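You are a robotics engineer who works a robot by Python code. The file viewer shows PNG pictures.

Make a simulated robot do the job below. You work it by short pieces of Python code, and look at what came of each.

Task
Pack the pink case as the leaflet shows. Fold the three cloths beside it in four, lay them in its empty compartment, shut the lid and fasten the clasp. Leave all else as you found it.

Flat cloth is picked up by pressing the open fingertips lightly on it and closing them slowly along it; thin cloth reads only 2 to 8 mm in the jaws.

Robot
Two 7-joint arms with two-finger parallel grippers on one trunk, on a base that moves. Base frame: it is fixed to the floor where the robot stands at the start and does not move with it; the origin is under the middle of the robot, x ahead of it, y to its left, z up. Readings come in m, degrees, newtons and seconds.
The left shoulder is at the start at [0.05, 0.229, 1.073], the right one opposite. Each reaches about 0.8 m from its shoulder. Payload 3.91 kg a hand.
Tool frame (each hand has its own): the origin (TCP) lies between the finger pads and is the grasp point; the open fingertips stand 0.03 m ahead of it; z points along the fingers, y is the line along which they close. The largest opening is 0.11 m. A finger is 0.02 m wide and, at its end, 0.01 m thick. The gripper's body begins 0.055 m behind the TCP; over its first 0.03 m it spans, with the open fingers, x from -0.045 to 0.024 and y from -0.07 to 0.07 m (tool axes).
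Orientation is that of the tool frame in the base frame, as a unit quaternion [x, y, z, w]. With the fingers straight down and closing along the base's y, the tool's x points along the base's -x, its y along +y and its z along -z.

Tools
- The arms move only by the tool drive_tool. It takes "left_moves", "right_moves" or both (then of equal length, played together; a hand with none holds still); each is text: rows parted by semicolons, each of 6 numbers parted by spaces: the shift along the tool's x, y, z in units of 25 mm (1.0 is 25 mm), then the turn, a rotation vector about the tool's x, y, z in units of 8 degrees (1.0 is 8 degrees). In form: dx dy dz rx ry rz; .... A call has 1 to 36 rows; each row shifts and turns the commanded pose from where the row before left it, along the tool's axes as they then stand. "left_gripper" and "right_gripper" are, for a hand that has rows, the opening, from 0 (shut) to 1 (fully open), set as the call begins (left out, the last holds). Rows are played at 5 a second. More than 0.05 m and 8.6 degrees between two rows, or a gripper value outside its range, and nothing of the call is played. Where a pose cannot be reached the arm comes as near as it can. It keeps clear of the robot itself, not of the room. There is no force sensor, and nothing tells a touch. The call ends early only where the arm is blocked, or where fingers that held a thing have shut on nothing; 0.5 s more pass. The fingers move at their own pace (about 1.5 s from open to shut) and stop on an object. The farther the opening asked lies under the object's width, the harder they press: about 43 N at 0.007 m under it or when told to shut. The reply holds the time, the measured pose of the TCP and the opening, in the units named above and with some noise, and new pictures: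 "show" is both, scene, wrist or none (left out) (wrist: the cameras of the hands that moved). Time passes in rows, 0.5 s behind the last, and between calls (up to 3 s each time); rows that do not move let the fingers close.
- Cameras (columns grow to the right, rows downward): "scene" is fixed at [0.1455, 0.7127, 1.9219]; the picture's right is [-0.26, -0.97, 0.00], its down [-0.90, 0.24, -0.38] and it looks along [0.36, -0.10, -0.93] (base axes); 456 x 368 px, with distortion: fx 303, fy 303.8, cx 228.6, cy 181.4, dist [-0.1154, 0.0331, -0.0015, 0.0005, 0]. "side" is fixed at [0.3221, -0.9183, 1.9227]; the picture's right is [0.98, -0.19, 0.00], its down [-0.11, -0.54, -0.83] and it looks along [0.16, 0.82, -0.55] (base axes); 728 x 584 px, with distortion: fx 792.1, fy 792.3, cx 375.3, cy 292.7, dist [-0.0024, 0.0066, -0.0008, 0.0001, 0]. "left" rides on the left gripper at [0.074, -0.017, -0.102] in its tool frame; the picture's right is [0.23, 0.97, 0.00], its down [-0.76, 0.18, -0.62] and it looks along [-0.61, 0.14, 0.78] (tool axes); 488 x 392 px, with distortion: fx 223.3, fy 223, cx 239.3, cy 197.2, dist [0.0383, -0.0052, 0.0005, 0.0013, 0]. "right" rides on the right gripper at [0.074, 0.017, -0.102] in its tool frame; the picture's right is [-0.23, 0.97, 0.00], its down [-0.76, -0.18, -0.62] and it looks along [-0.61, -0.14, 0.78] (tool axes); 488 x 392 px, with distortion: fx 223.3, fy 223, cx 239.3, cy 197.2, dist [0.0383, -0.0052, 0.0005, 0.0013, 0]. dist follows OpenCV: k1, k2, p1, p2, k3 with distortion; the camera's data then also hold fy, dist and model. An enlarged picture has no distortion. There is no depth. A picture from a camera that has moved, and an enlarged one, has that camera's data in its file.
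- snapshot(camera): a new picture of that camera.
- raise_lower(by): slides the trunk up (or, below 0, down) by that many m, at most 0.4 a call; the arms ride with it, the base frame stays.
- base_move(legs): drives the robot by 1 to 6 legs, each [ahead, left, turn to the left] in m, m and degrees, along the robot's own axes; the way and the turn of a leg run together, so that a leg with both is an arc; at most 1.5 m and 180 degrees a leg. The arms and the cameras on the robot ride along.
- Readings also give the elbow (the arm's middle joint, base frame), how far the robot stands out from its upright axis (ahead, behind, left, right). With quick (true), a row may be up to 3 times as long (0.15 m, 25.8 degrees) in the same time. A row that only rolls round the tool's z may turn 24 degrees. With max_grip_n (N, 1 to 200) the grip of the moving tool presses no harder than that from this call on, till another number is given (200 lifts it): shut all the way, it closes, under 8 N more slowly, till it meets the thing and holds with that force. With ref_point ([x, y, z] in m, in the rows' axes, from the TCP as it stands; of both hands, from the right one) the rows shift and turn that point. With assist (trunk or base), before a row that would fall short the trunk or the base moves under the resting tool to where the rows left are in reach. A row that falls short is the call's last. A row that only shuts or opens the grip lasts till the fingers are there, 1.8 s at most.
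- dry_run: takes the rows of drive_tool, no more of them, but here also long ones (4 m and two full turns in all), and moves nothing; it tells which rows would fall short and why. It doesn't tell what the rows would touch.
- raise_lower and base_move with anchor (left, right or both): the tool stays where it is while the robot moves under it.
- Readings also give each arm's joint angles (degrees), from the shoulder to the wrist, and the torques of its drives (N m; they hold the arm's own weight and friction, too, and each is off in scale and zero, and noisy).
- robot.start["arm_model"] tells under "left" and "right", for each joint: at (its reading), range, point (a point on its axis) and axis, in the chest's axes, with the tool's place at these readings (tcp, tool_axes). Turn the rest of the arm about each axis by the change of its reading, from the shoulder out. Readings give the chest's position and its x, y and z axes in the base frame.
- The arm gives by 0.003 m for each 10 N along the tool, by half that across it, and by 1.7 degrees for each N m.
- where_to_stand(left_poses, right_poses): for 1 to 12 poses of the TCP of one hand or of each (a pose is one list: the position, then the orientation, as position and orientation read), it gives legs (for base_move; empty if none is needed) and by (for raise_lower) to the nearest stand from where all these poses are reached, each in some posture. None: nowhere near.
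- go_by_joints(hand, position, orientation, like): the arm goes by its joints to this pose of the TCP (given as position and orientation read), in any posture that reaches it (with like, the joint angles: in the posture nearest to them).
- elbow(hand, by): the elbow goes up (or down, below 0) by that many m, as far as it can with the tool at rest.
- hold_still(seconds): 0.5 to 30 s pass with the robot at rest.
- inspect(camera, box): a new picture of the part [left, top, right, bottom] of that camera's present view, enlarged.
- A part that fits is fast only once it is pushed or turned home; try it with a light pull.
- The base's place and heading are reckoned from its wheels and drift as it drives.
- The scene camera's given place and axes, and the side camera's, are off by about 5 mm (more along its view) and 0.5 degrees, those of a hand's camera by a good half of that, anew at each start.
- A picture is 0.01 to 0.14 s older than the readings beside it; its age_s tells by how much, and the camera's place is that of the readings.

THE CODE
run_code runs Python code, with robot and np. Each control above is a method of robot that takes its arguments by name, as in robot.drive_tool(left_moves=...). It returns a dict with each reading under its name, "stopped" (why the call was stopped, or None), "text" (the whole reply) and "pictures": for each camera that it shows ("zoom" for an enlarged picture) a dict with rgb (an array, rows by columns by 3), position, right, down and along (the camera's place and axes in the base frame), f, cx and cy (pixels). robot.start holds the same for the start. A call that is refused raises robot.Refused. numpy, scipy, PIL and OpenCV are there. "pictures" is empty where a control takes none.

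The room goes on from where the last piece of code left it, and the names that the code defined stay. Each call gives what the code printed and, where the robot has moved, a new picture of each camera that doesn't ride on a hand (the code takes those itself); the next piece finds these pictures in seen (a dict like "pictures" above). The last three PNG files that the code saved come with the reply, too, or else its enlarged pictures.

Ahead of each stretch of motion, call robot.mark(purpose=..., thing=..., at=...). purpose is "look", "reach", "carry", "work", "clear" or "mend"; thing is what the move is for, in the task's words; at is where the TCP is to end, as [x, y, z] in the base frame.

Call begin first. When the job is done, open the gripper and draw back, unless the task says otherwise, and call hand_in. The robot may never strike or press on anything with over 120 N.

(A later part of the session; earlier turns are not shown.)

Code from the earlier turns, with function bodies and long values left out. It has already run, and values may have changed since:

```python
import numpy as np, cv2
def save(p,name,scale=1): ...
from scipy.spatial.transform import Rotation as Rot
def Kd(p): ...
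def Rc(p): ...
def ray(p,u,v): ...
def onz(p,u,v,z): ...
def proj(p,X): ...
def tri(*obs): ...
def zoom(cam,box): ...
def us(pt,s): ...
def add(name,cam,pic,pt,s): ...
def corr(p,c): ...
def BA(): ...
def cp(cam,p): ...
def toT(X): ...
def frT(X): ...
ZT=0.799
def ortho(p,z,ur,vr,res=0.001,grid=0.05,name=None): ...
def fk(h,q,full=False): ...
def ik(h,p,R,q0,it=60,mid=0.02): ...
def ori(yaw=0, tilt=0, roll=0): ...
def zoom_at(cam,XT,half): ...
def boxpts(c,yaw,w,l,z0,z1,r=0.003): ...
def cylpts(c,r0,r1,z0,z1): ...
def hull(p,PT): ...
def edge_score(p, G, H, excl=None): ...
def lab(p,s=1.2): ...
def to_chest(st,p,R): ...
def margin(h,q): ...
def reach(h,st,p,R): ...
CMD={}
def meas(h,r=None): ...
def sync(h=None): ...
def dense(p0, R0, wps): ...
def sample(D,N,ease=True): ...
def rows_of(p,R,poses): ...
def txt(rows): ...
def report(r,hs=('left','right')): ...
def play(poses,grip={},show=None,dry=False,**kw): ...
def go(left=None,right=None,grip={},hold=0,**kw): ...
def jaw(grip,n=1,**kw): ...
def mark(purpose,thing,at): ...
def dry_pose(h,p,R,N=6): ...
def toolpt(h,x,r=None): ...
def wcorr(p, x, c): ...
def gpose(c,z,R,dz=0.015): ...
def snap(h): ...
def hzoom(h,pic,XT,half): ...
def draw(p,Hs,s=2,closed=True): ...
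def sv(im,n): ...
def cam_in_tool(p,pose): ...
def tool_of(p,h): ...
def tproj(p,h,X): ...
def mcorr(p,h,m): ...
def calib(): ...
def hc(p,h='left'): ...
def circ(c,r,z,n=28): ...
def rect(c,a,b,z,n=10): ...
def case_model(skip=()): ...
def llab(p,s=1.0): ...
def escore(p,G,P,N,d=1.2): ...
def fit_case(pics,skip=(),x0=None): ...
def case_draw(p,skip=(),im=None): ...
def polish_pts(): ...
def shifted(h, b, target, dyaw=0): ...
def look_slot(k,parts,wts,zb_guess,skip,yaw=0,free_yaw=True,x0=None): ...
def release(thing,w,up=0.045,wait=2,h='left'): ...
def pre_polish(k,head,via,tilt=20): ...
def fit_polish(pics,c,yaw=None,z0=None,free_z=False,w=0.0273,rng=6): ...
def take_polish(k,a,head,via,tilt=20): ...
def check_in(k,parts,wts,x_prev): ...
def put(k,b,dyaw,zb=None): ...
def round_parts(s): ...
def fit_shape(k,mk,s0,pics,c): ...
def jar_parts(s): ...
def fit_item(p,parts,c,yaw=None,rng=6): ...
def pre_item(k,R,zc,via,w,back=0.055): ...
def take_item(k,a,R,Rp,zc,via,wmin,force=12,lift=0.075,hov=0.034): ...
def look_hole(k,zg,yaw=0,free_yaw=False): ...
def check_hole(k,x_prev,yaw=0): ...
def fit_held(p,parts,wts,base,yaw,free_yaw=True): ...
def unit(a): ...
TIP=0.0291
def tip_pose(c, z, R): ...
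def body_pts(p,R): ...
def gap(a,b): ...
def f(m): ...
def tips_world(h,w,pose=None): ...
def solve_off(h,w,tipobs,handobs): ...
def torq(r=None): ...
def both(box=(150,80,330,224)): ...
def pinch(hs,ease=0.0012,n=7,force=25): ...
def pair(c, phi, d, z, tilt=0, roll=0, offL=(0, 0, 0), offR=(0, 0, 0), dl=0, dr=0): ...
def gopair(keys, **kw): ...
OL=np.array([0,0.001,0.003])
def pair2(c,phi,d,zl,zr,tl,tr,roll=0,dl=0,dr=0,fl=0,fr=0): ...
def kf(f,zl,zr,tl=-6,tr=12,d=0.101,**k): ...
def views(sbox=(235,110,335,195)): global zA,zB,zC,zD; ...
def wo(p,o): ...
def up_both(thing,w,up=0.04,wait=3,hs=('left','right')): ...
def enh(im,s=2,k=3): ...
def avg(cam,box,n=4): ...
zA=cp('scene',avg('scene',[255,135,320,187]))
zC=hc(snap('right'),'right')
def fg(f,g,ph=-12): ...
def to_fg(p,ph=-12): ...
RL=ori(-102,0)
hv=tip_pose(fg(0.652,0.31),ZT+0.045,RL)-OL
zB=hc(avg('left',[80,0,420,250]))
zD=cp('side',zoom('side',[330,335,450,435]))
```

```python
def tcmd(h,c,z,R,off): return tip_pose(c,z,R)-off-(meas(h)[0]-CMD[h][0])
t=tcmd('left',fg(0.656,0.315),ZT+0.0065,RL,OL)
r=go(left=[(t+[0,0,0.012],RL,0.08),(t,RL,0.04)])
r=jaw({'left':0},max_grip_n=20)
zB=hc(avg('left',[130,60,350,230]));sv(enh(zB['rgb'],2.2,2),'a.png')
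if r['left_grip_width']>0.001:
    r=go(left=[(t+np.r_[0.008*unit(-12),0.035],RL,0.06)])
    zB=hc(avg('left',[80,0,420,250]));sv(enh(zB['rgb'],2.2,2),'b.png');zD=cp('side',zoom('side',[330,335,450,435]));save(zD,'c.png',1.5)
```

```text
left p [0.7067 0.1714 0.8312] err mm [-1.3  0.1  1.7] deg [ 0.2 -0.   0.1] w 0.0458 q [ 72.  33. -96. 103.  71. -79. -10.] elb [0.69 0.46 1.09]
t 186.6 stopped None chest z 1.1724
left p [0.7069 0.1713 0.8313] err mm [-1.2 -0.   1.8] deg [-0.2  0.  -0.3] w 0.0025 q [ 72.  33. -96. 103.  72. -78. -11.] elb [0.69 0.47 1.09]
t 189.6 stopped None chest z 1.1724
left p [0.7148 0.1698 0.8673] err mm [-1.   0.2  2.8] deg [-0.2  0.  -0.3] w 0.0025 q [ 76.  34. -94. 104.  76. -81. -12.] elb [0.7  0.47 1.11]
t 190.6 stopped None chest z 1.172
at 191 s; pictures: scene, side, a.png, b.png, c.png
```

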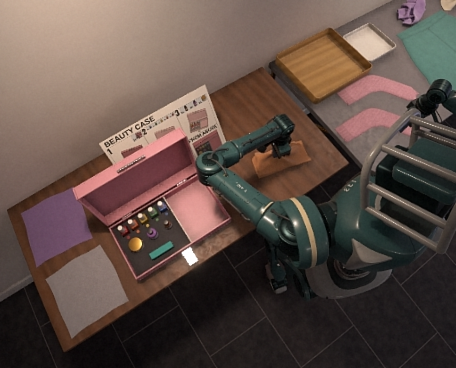

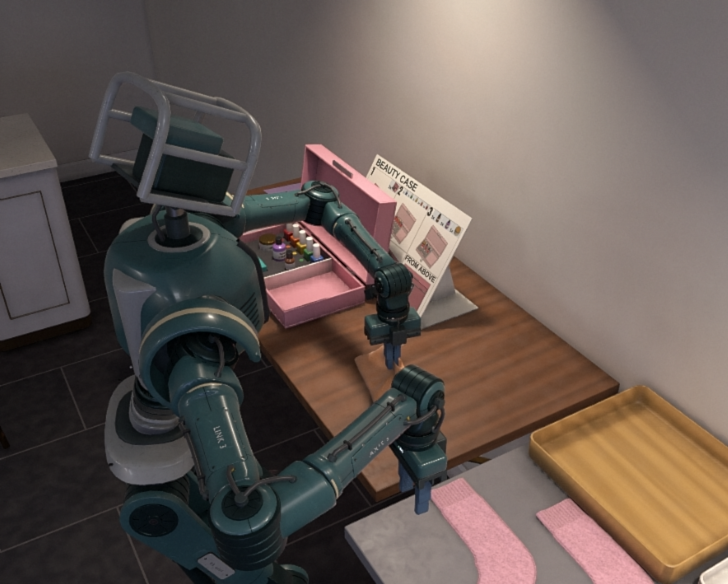

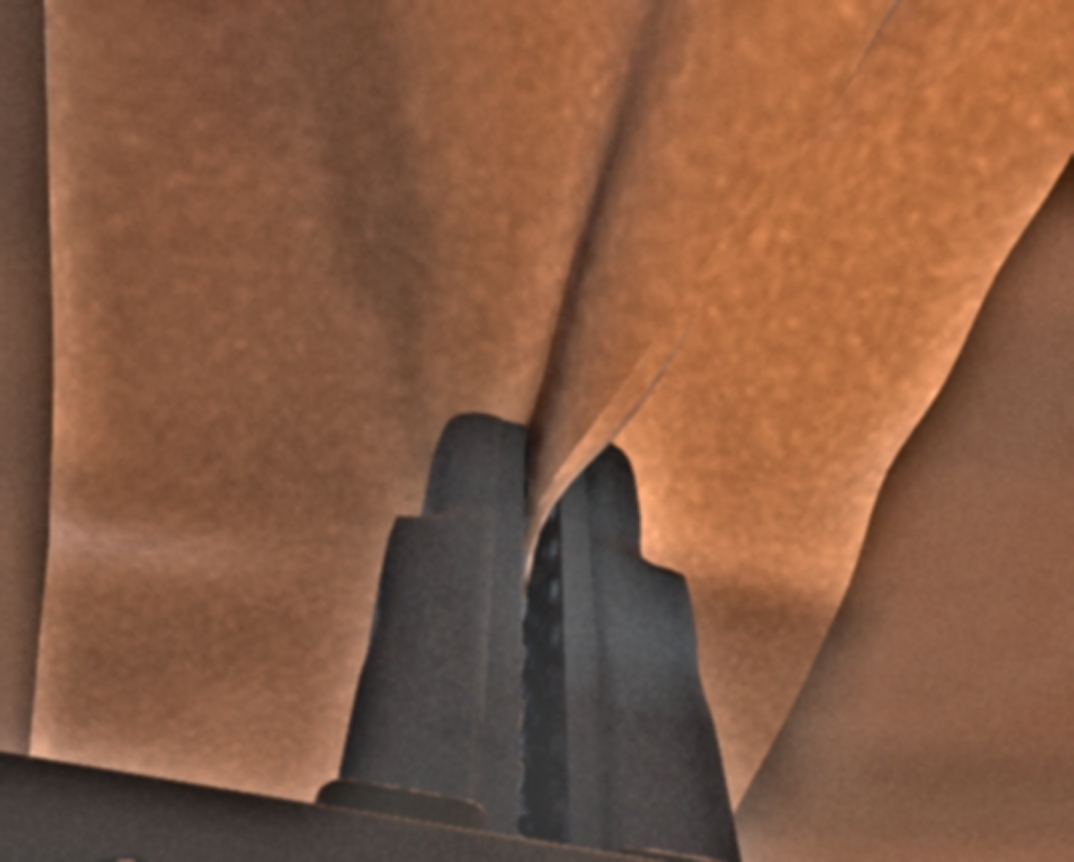

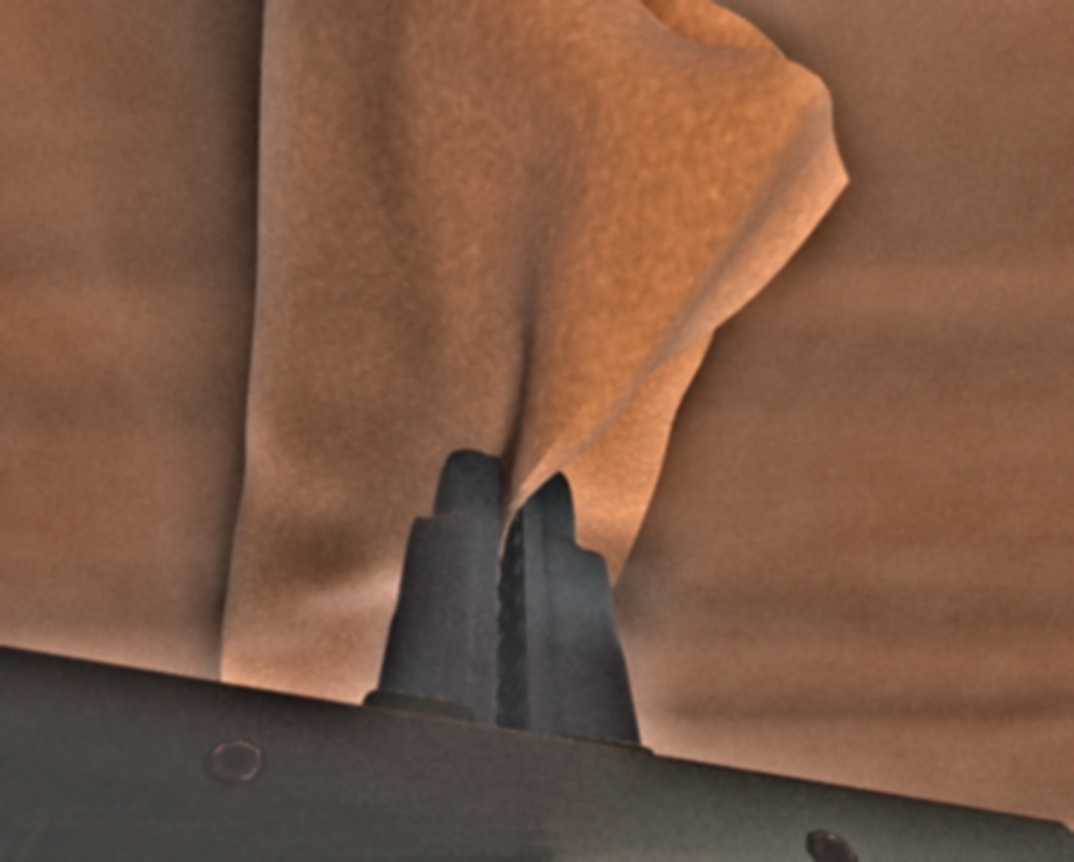

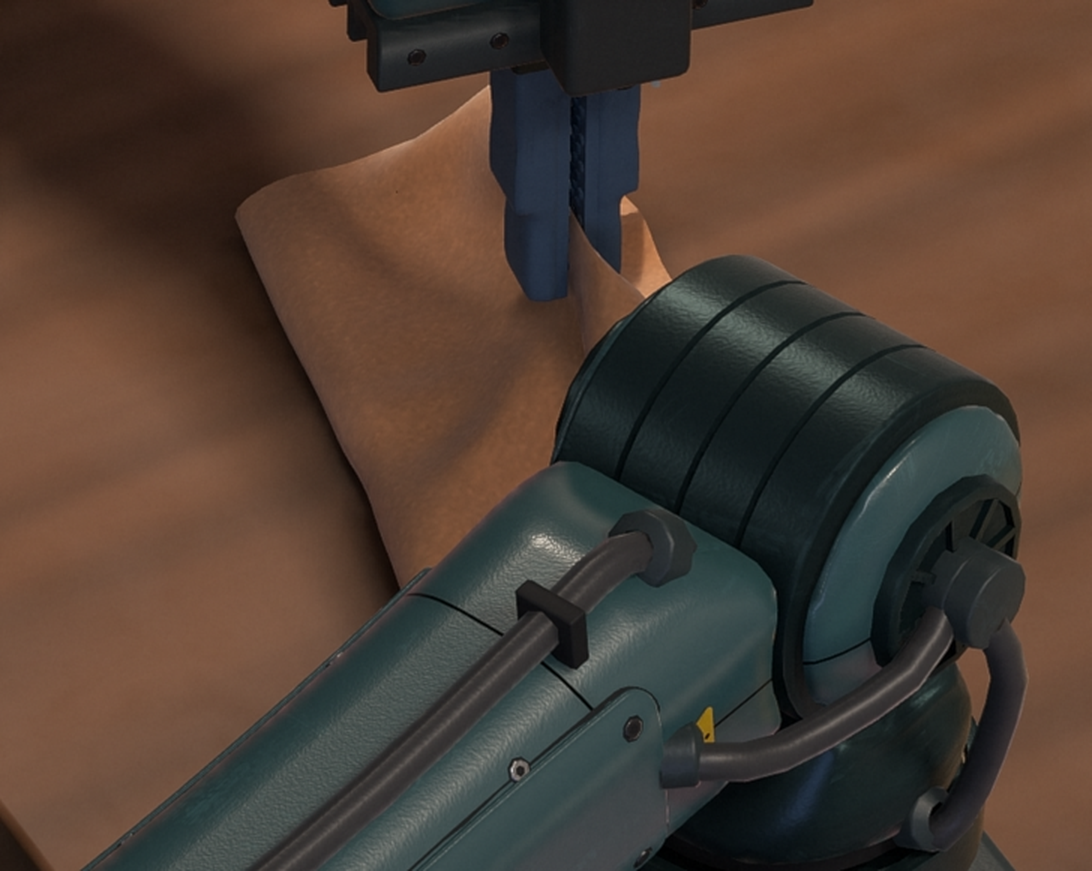

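```python
def rolled(R,axis_phi,deg):
    # turn so that the fingers point along direction axis_phi
    return Rot.from_rotvec(-np.r_[unit(axis_phi+90),0]*np.radians(deg)).as_matrix()@R
R2=rolled(RL,-12,15);e=meas('left')[0]-CMD['left'][0]
t2=np.r_[fg(0.690,0.315),ZT+0.016]-TIP*R2[:,2]-OL-e
r=go(left=[(t2+[0,0,0.014],R2,0.06,0.008),(t2,R2,0.05)])
zB=hc(avg('left',[80,0,420,250],2));sv(enh(zB['rgb'],2.2,2),'a.png')
r=up_both('orange cloth',0.036,up=0.04,wait=4,hs=('left',))
zB=hc(avg('left',[80,0,420,250]));sv(enh(zB['rgb'],2.2,2),'b.png');zA=cp('scene',avg('scene',[245,130,325,190]));sv(enh(zA['rgb'],2.2,2),'c.png')
```

```text
left p [0.7328 0.165  0.8398] err mm [-1.3 -0.   2.5] deg [-0.4  0.1 -0. ] w 0.0025 q [ 74.  34. -98. 108.  56. -76.  -3.] elb [0.7  0.47 1.09]
t 192.1 stopped None chest z 1.172
left p [0.733  0.1645 0.8796] err mm [-1.1 -0.5  2.3] deg [ 0.  -0.2  0.1] w 0.0354 q [ 77.  35. -96. 111.  60. -81.  -3.] elb [0.7  0.47 1.11]
t 194.5 stopped None chest z 1.172
at 194 s; pictures: scene, side, a.png, b.png, c.png
```

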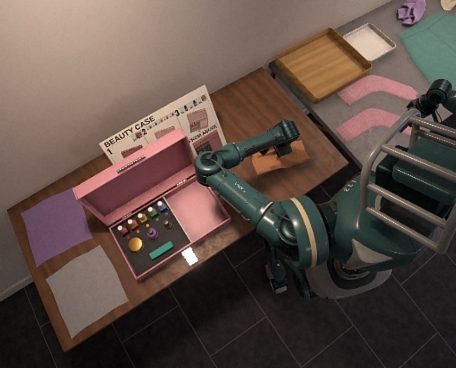

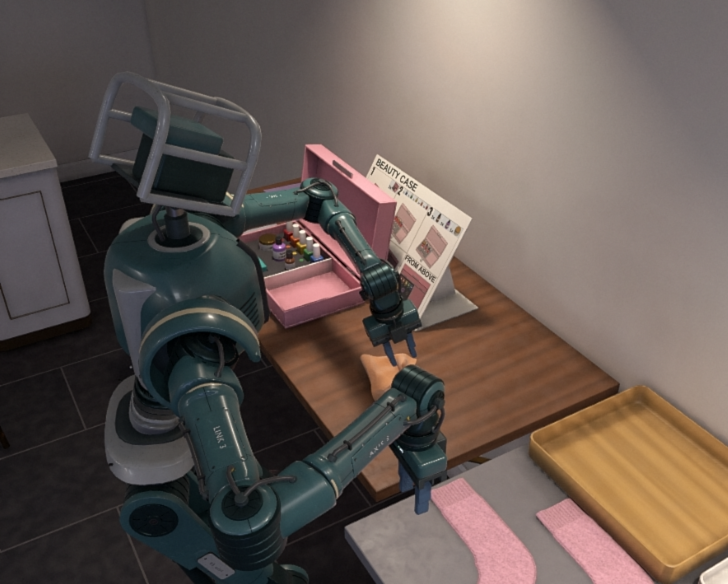

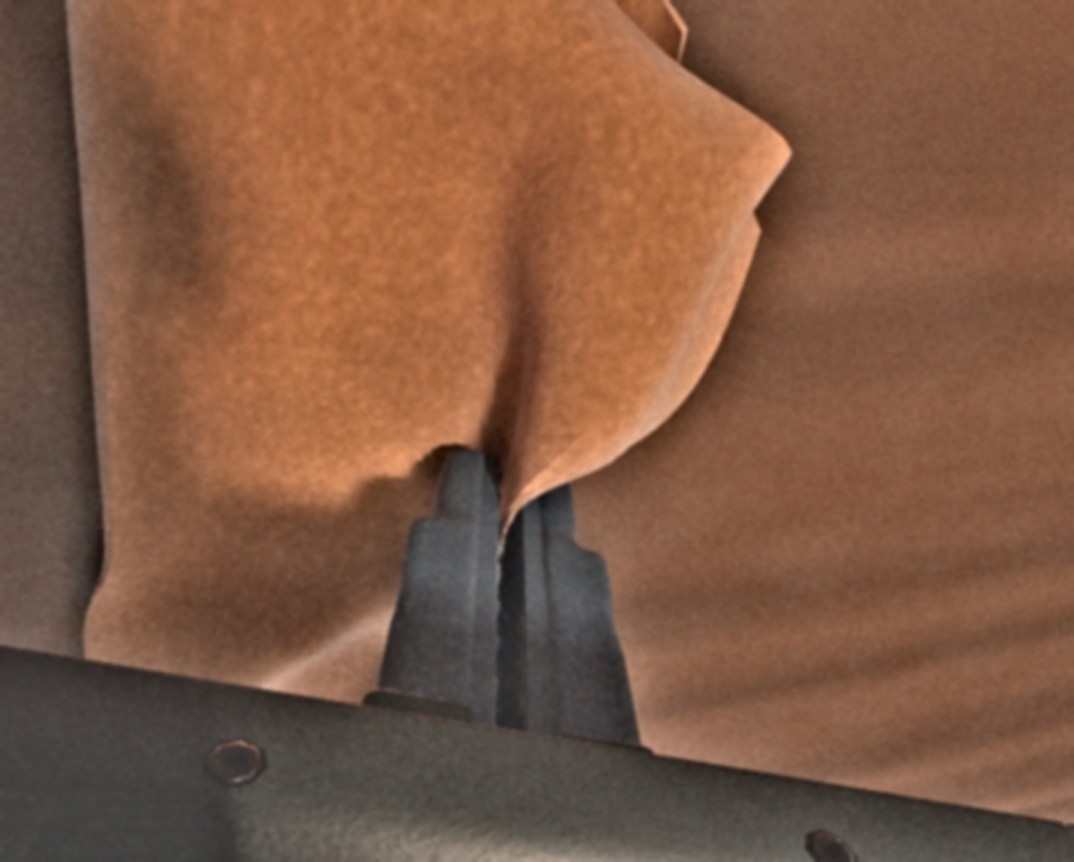

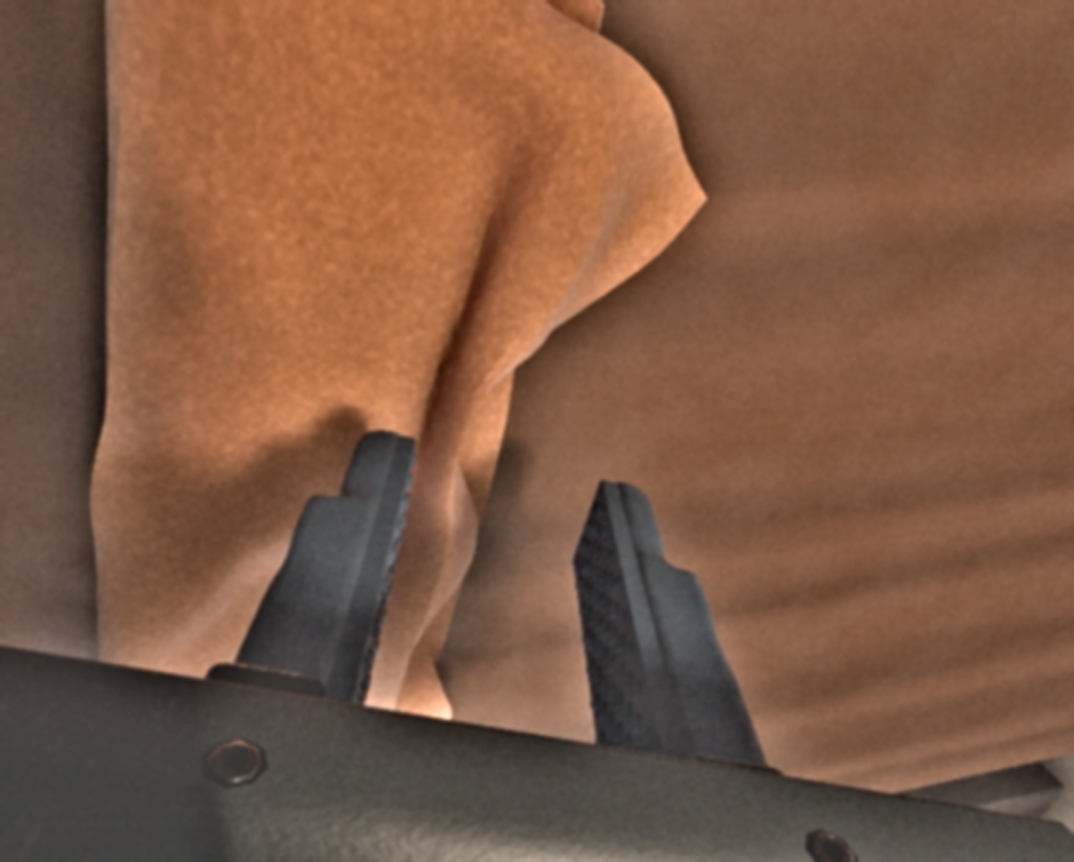

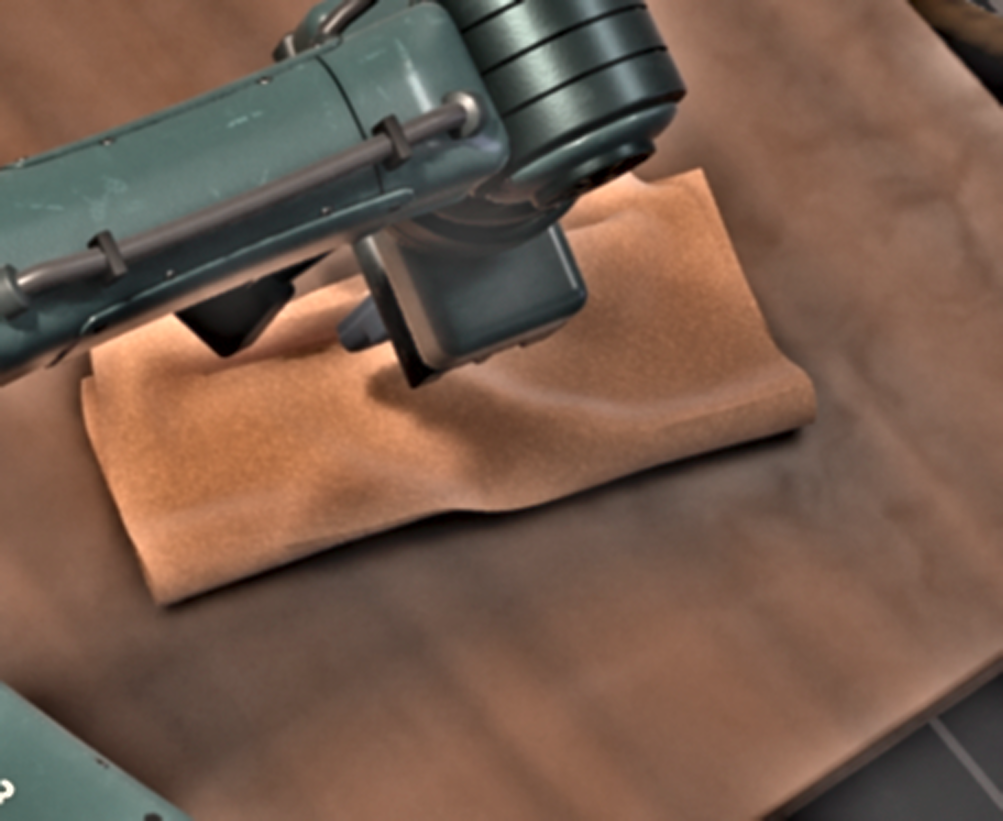

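```python
zD=cp('side',avg('side',[340,335,440,415],2));sv(enh(zD['rgb'],1.5,1.6),'a.png')
zB=hc(avg('left',[100,0,380,230]));save(zB,'b.png',2.2)
ortho(zA,0.805,(0.58,0.82),(0.0,0.30),res=0.0003,grid=0.02,name='c.png');
```

```text
at 194 s; pictures: a.png, b.png, c.png
```

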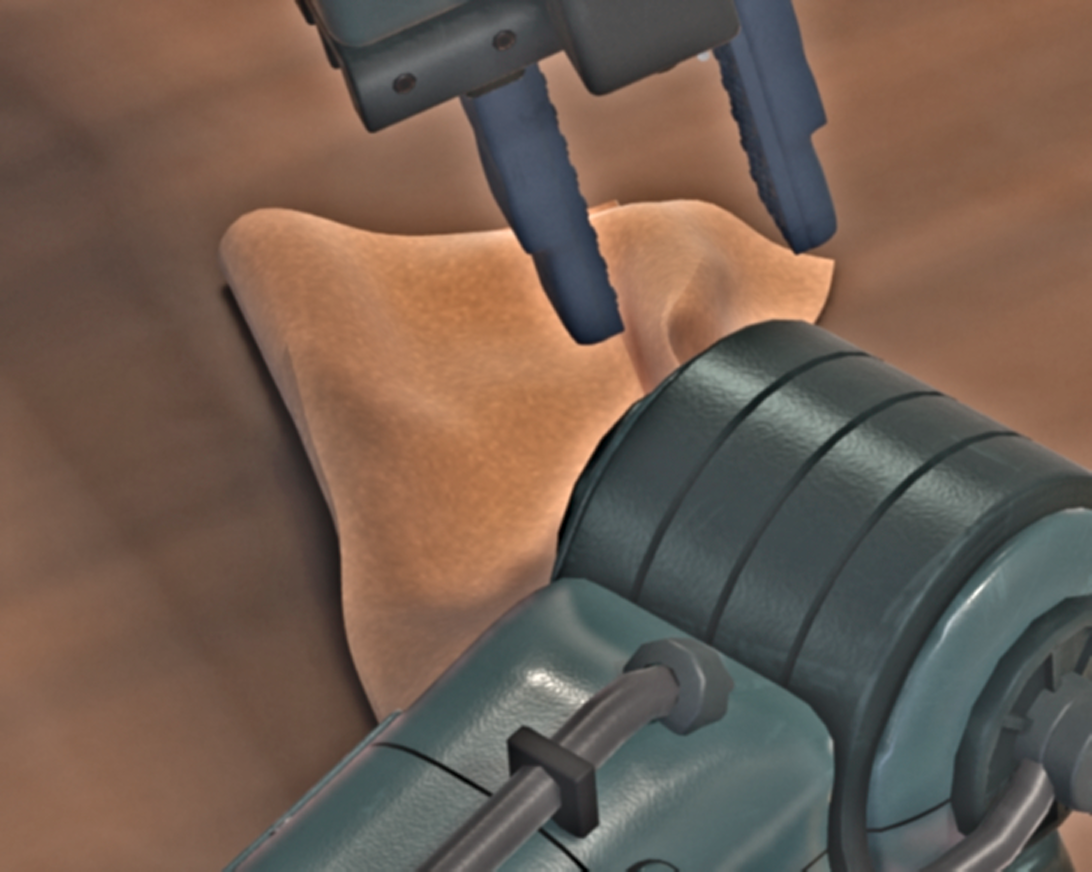

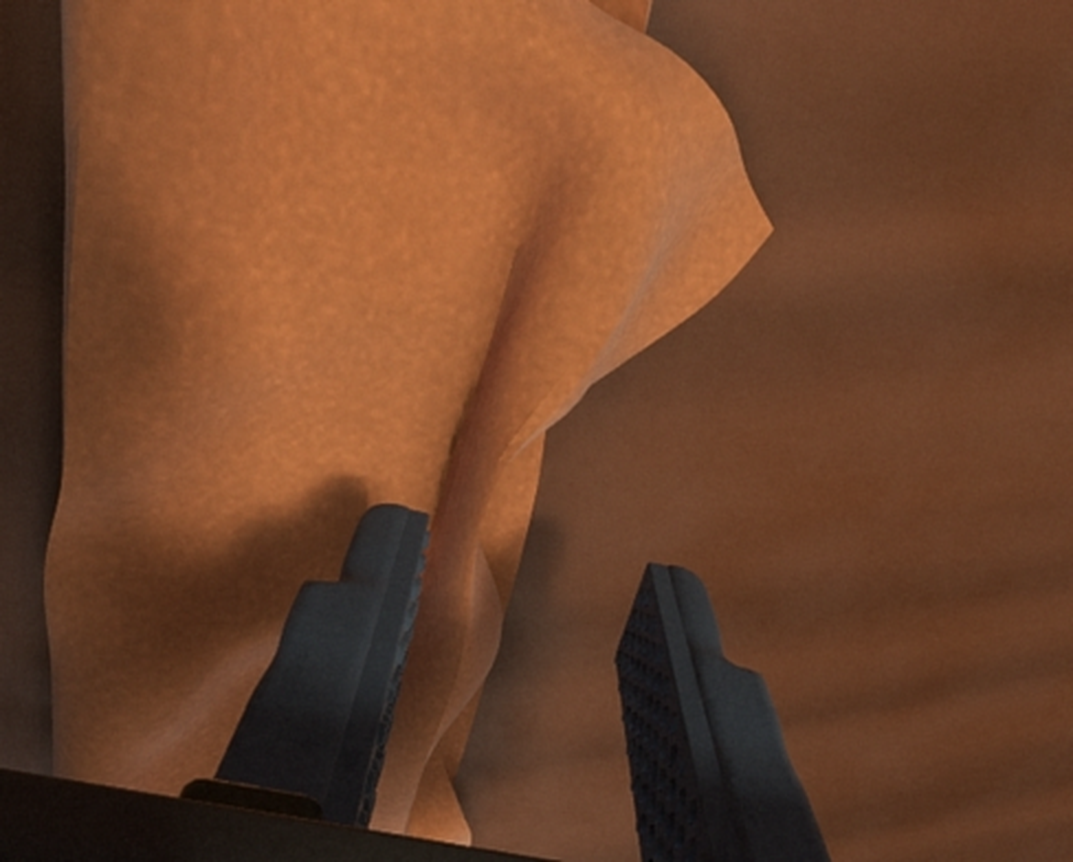

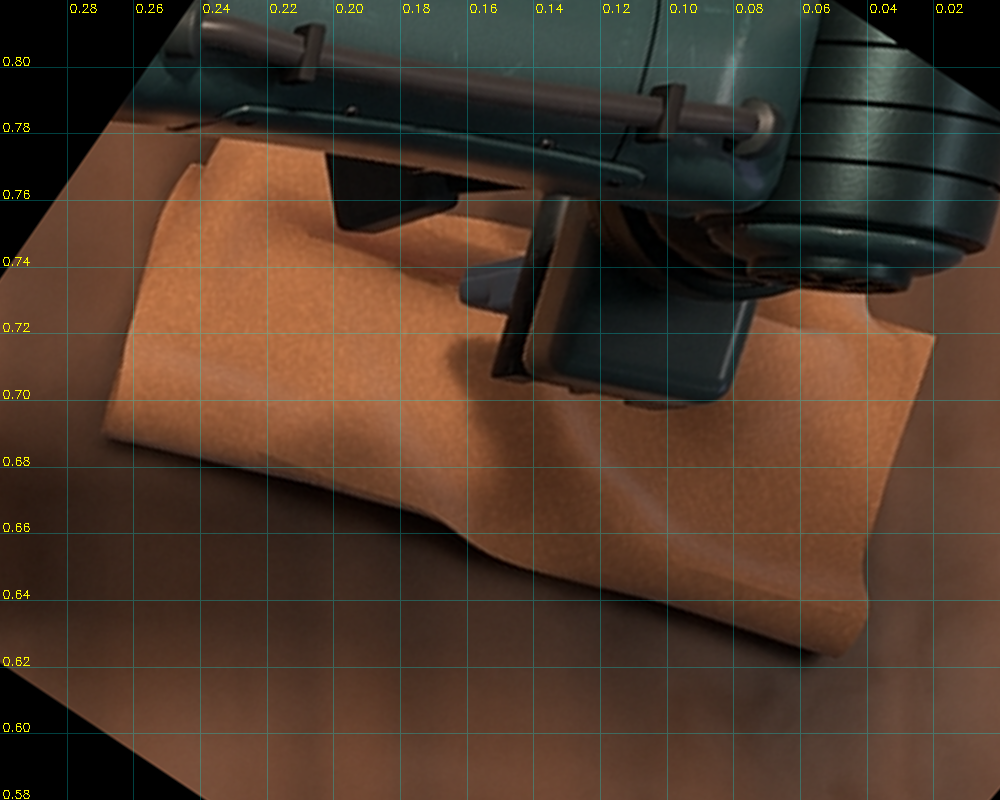

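```python
e=np.array([-0.0012,0,0.002])
def tcmd2(c,z,R,off=None): return tip_pose(c,z,R)-OL-e
a0=tcmd2(fg(0.661,0.335),ZT+0.0035,RL);a1=tcmd2(fg(0.634,0.337),ZT+0.0035,RL)
mark('mend','orange cloth',a1)
r=go(left=[(a0+[0,0,0.035],RL,0.06,0.015),(a0,RL,0.04)],grip={'left':0.0})
zB=hc(avg('left',[80,0,420,250],2));sv(enh(zB['rgb'],2.2,2),'a.png')
```

```text
left p [0.7163 0.1895 0.8288] err mm [-1.1  0.2  2.2] deg [ 0.   0.2 -0.4] w 0.0 q [ 72.  36. -96. 103.  72. -77. -14.] elb [0.69 0.48 1.09]
t 196.5 stopped None chest z 1.1725
at 196 s; pictures: scene, side, a.png
```

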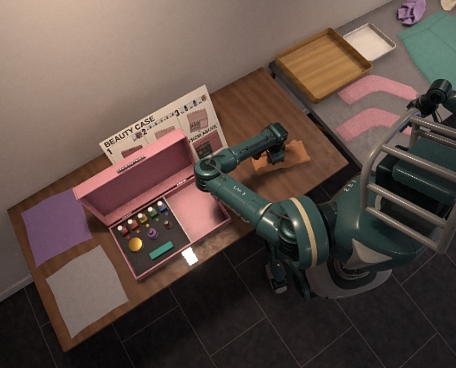

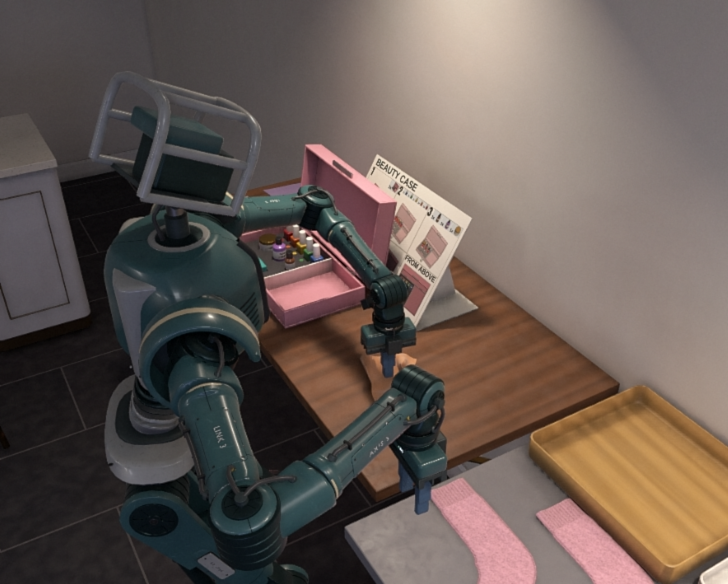

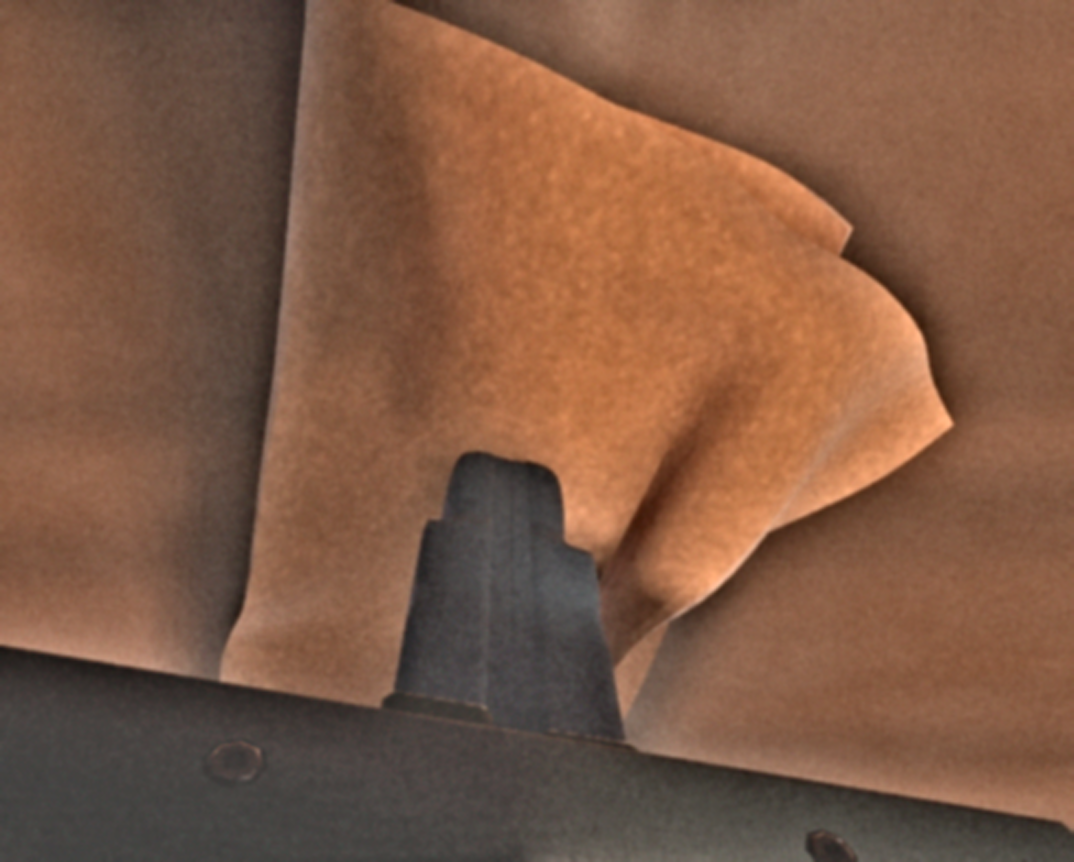

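```python
zB0=zB
r=go(left=[(a0+[0,0,-0.0012],RL,0.02),(a1+[0,0,-0.0012],RL,0.035)])
zB=hc(avg('left',[80,0,420,250],2));sv(enh(zB['rgb'],2.2,2),'a.png')
zA=cp('scene',avg('scene',[245,130,325,190],2));ortho(zA,0.805,(0.58,0.82),(0.0,0.30),res=0.0003,grid=0.02,name='c.png')
zD=cp('side',avg('side',[340,335,440,415],2));sv(enh(zD['rgb'],1.5,1.6),'b.png')
```

```text
left p [0.6905 0.1963 0.8283] err mm [-0.9 -0.5  2.9] deg [-0.1 -0.1 -0.4] w 0.0 q [ 71.  38. -97. 109.  70. -78.  -9.] elb [0.69 0.49 1.09]
t 197.9 stopped None chest z 1.1725
at 198 s; pictures: scene, side, a.png, c.png, b.png
```

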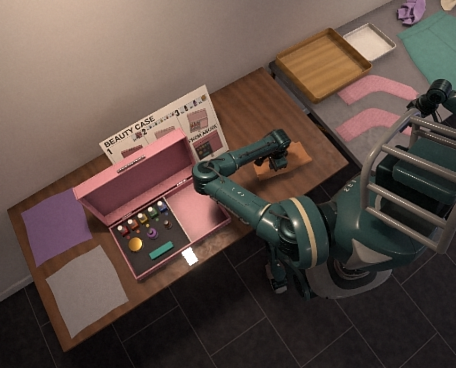

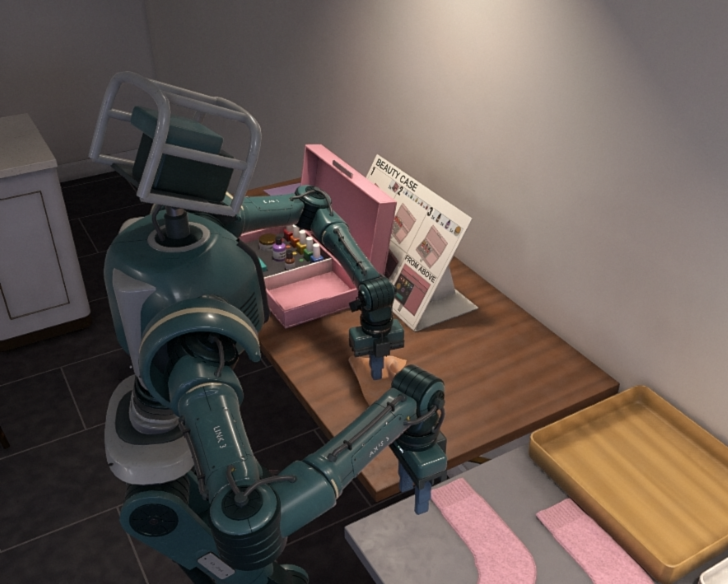

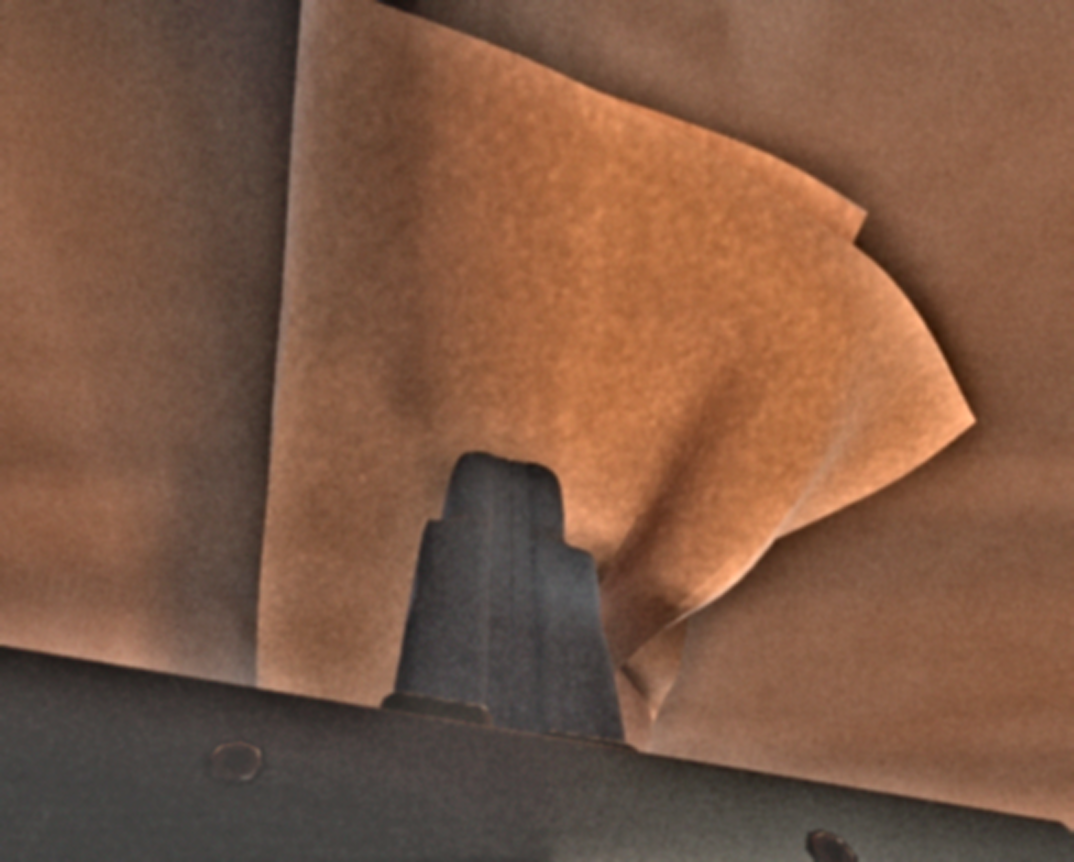

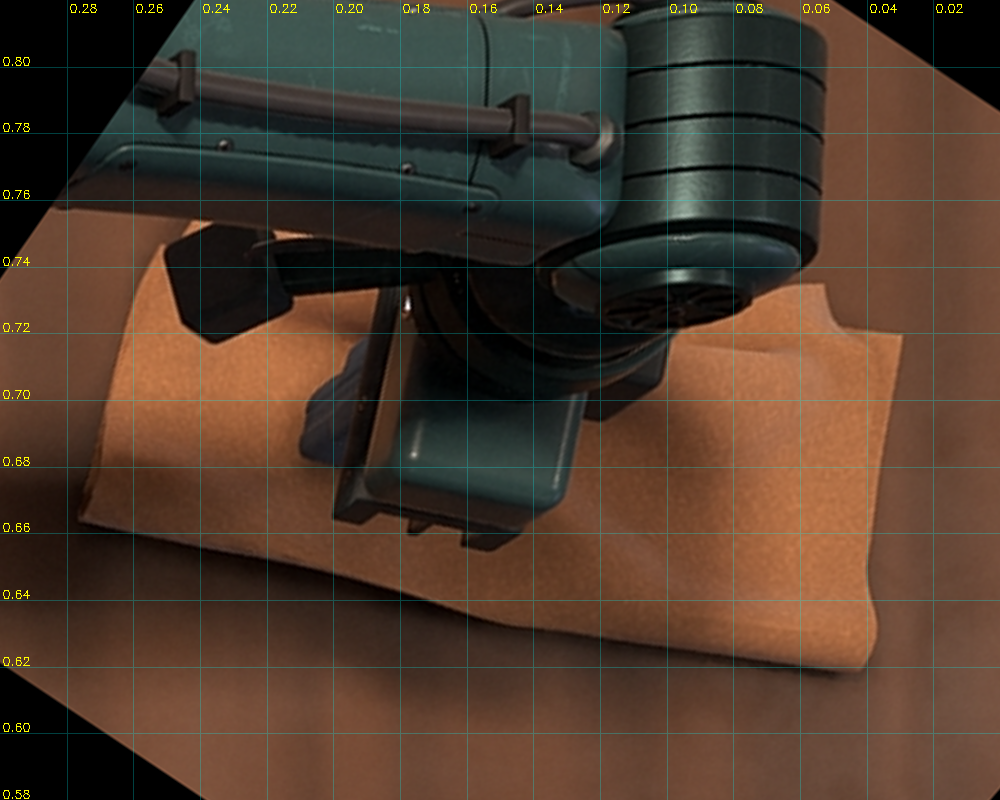

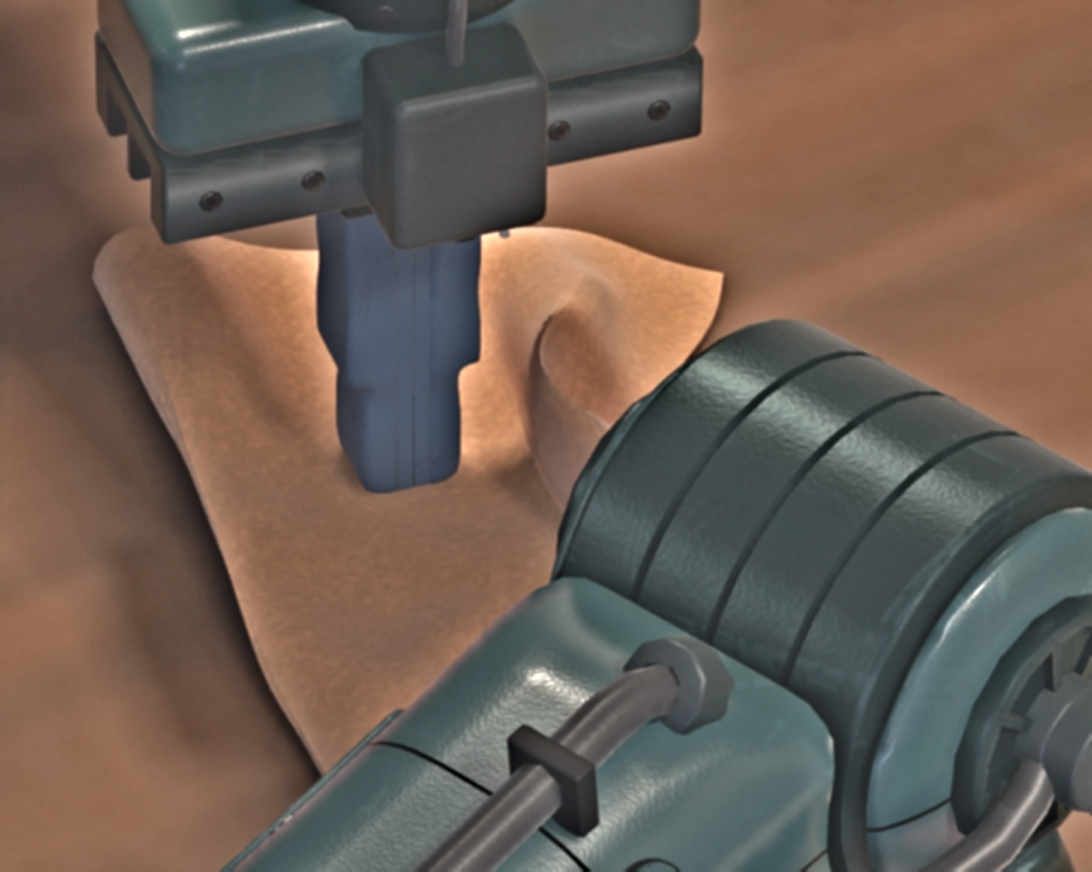

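```python
qB=wo(zB,OL)
for nm,uv,z in(('top corner',(975,420),0.801),('bottom corner',(866,211),0.803),('edge meet',(780,537),0.81),('side meet',(855,245),0.808),('far edge',(655,715),0.801),('fold',(300,20),0.81),('fold',(258,680),0.81)):
    X=toT(onz(qB,*us(uv,2.2),z));print(nm,X,to_fg(X))
print(toT(tri((qB,*us((975,420),2.2)),(zD,*us((723,272),1.5)))[0]))
cT=toT(onz(qB,*us((975,420),2.2),0.801))[:2]
hv=tcmd2(cT-0.012*unit(-12),ZT+0.05,RL)
mark('mend','orange cloth',hv-[0,0,0.047])
r=go(left=[(CMD['left'][0]+[0,0,0.045],RL,0.08,0.02),(hv,RL,0.1)],grip={'left':0.0})
zB=hc(avg('left',[80,0,420,250],2));sv(enh(zB['rgb'],2.2,2),'a.png')
zA=cp('scene',avg('scene',[245,130,325,190],2));ortho(zA,0.805,(0.58,0.82),(0.0,0.30),res=0.0003,grid=0.02,name='c.png')
zD=cp('side',avg('side',[340,335,440,415],2));sv(enh(zD['rgb'],1.5,1.6),'b.png')
```

```text
top corner [0.7801 0.2169 0.801 ] [0.7179 0.3743]
bottom corner [0.7471 0.2516 0.803 ] [0.6785 0.4014]
edge meet [0.7456 0.1958 0.81  ] [0.6886 0.3466]
side meet [0.7448 0.2477 0.808 ] [0.677  0.3971]
far edge [0.7307 0.1359 0.801 ] [0.6865 0.2848]
fold [0.663  0.2734 0.81  ] [0.5917 0.4052]
fold [0.6336 0.1548 0.81  ] [0.5876 0.2832]
[0.7805 0.2166 0.8004]
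left p [0.7689 0.2179 0.8754] err mm [-0.6 -0.5  2.3] deg [ 0.1  0.1 -0.3] w 0.0 q [ 77.  41. -93. 100.  79. -81. -24.] elb [0.69 0.5  1.12]
t 200.0 stopped None chest z 1.1723
at 200 s; pictures: scene, side, a.png, c.png, b.png
```

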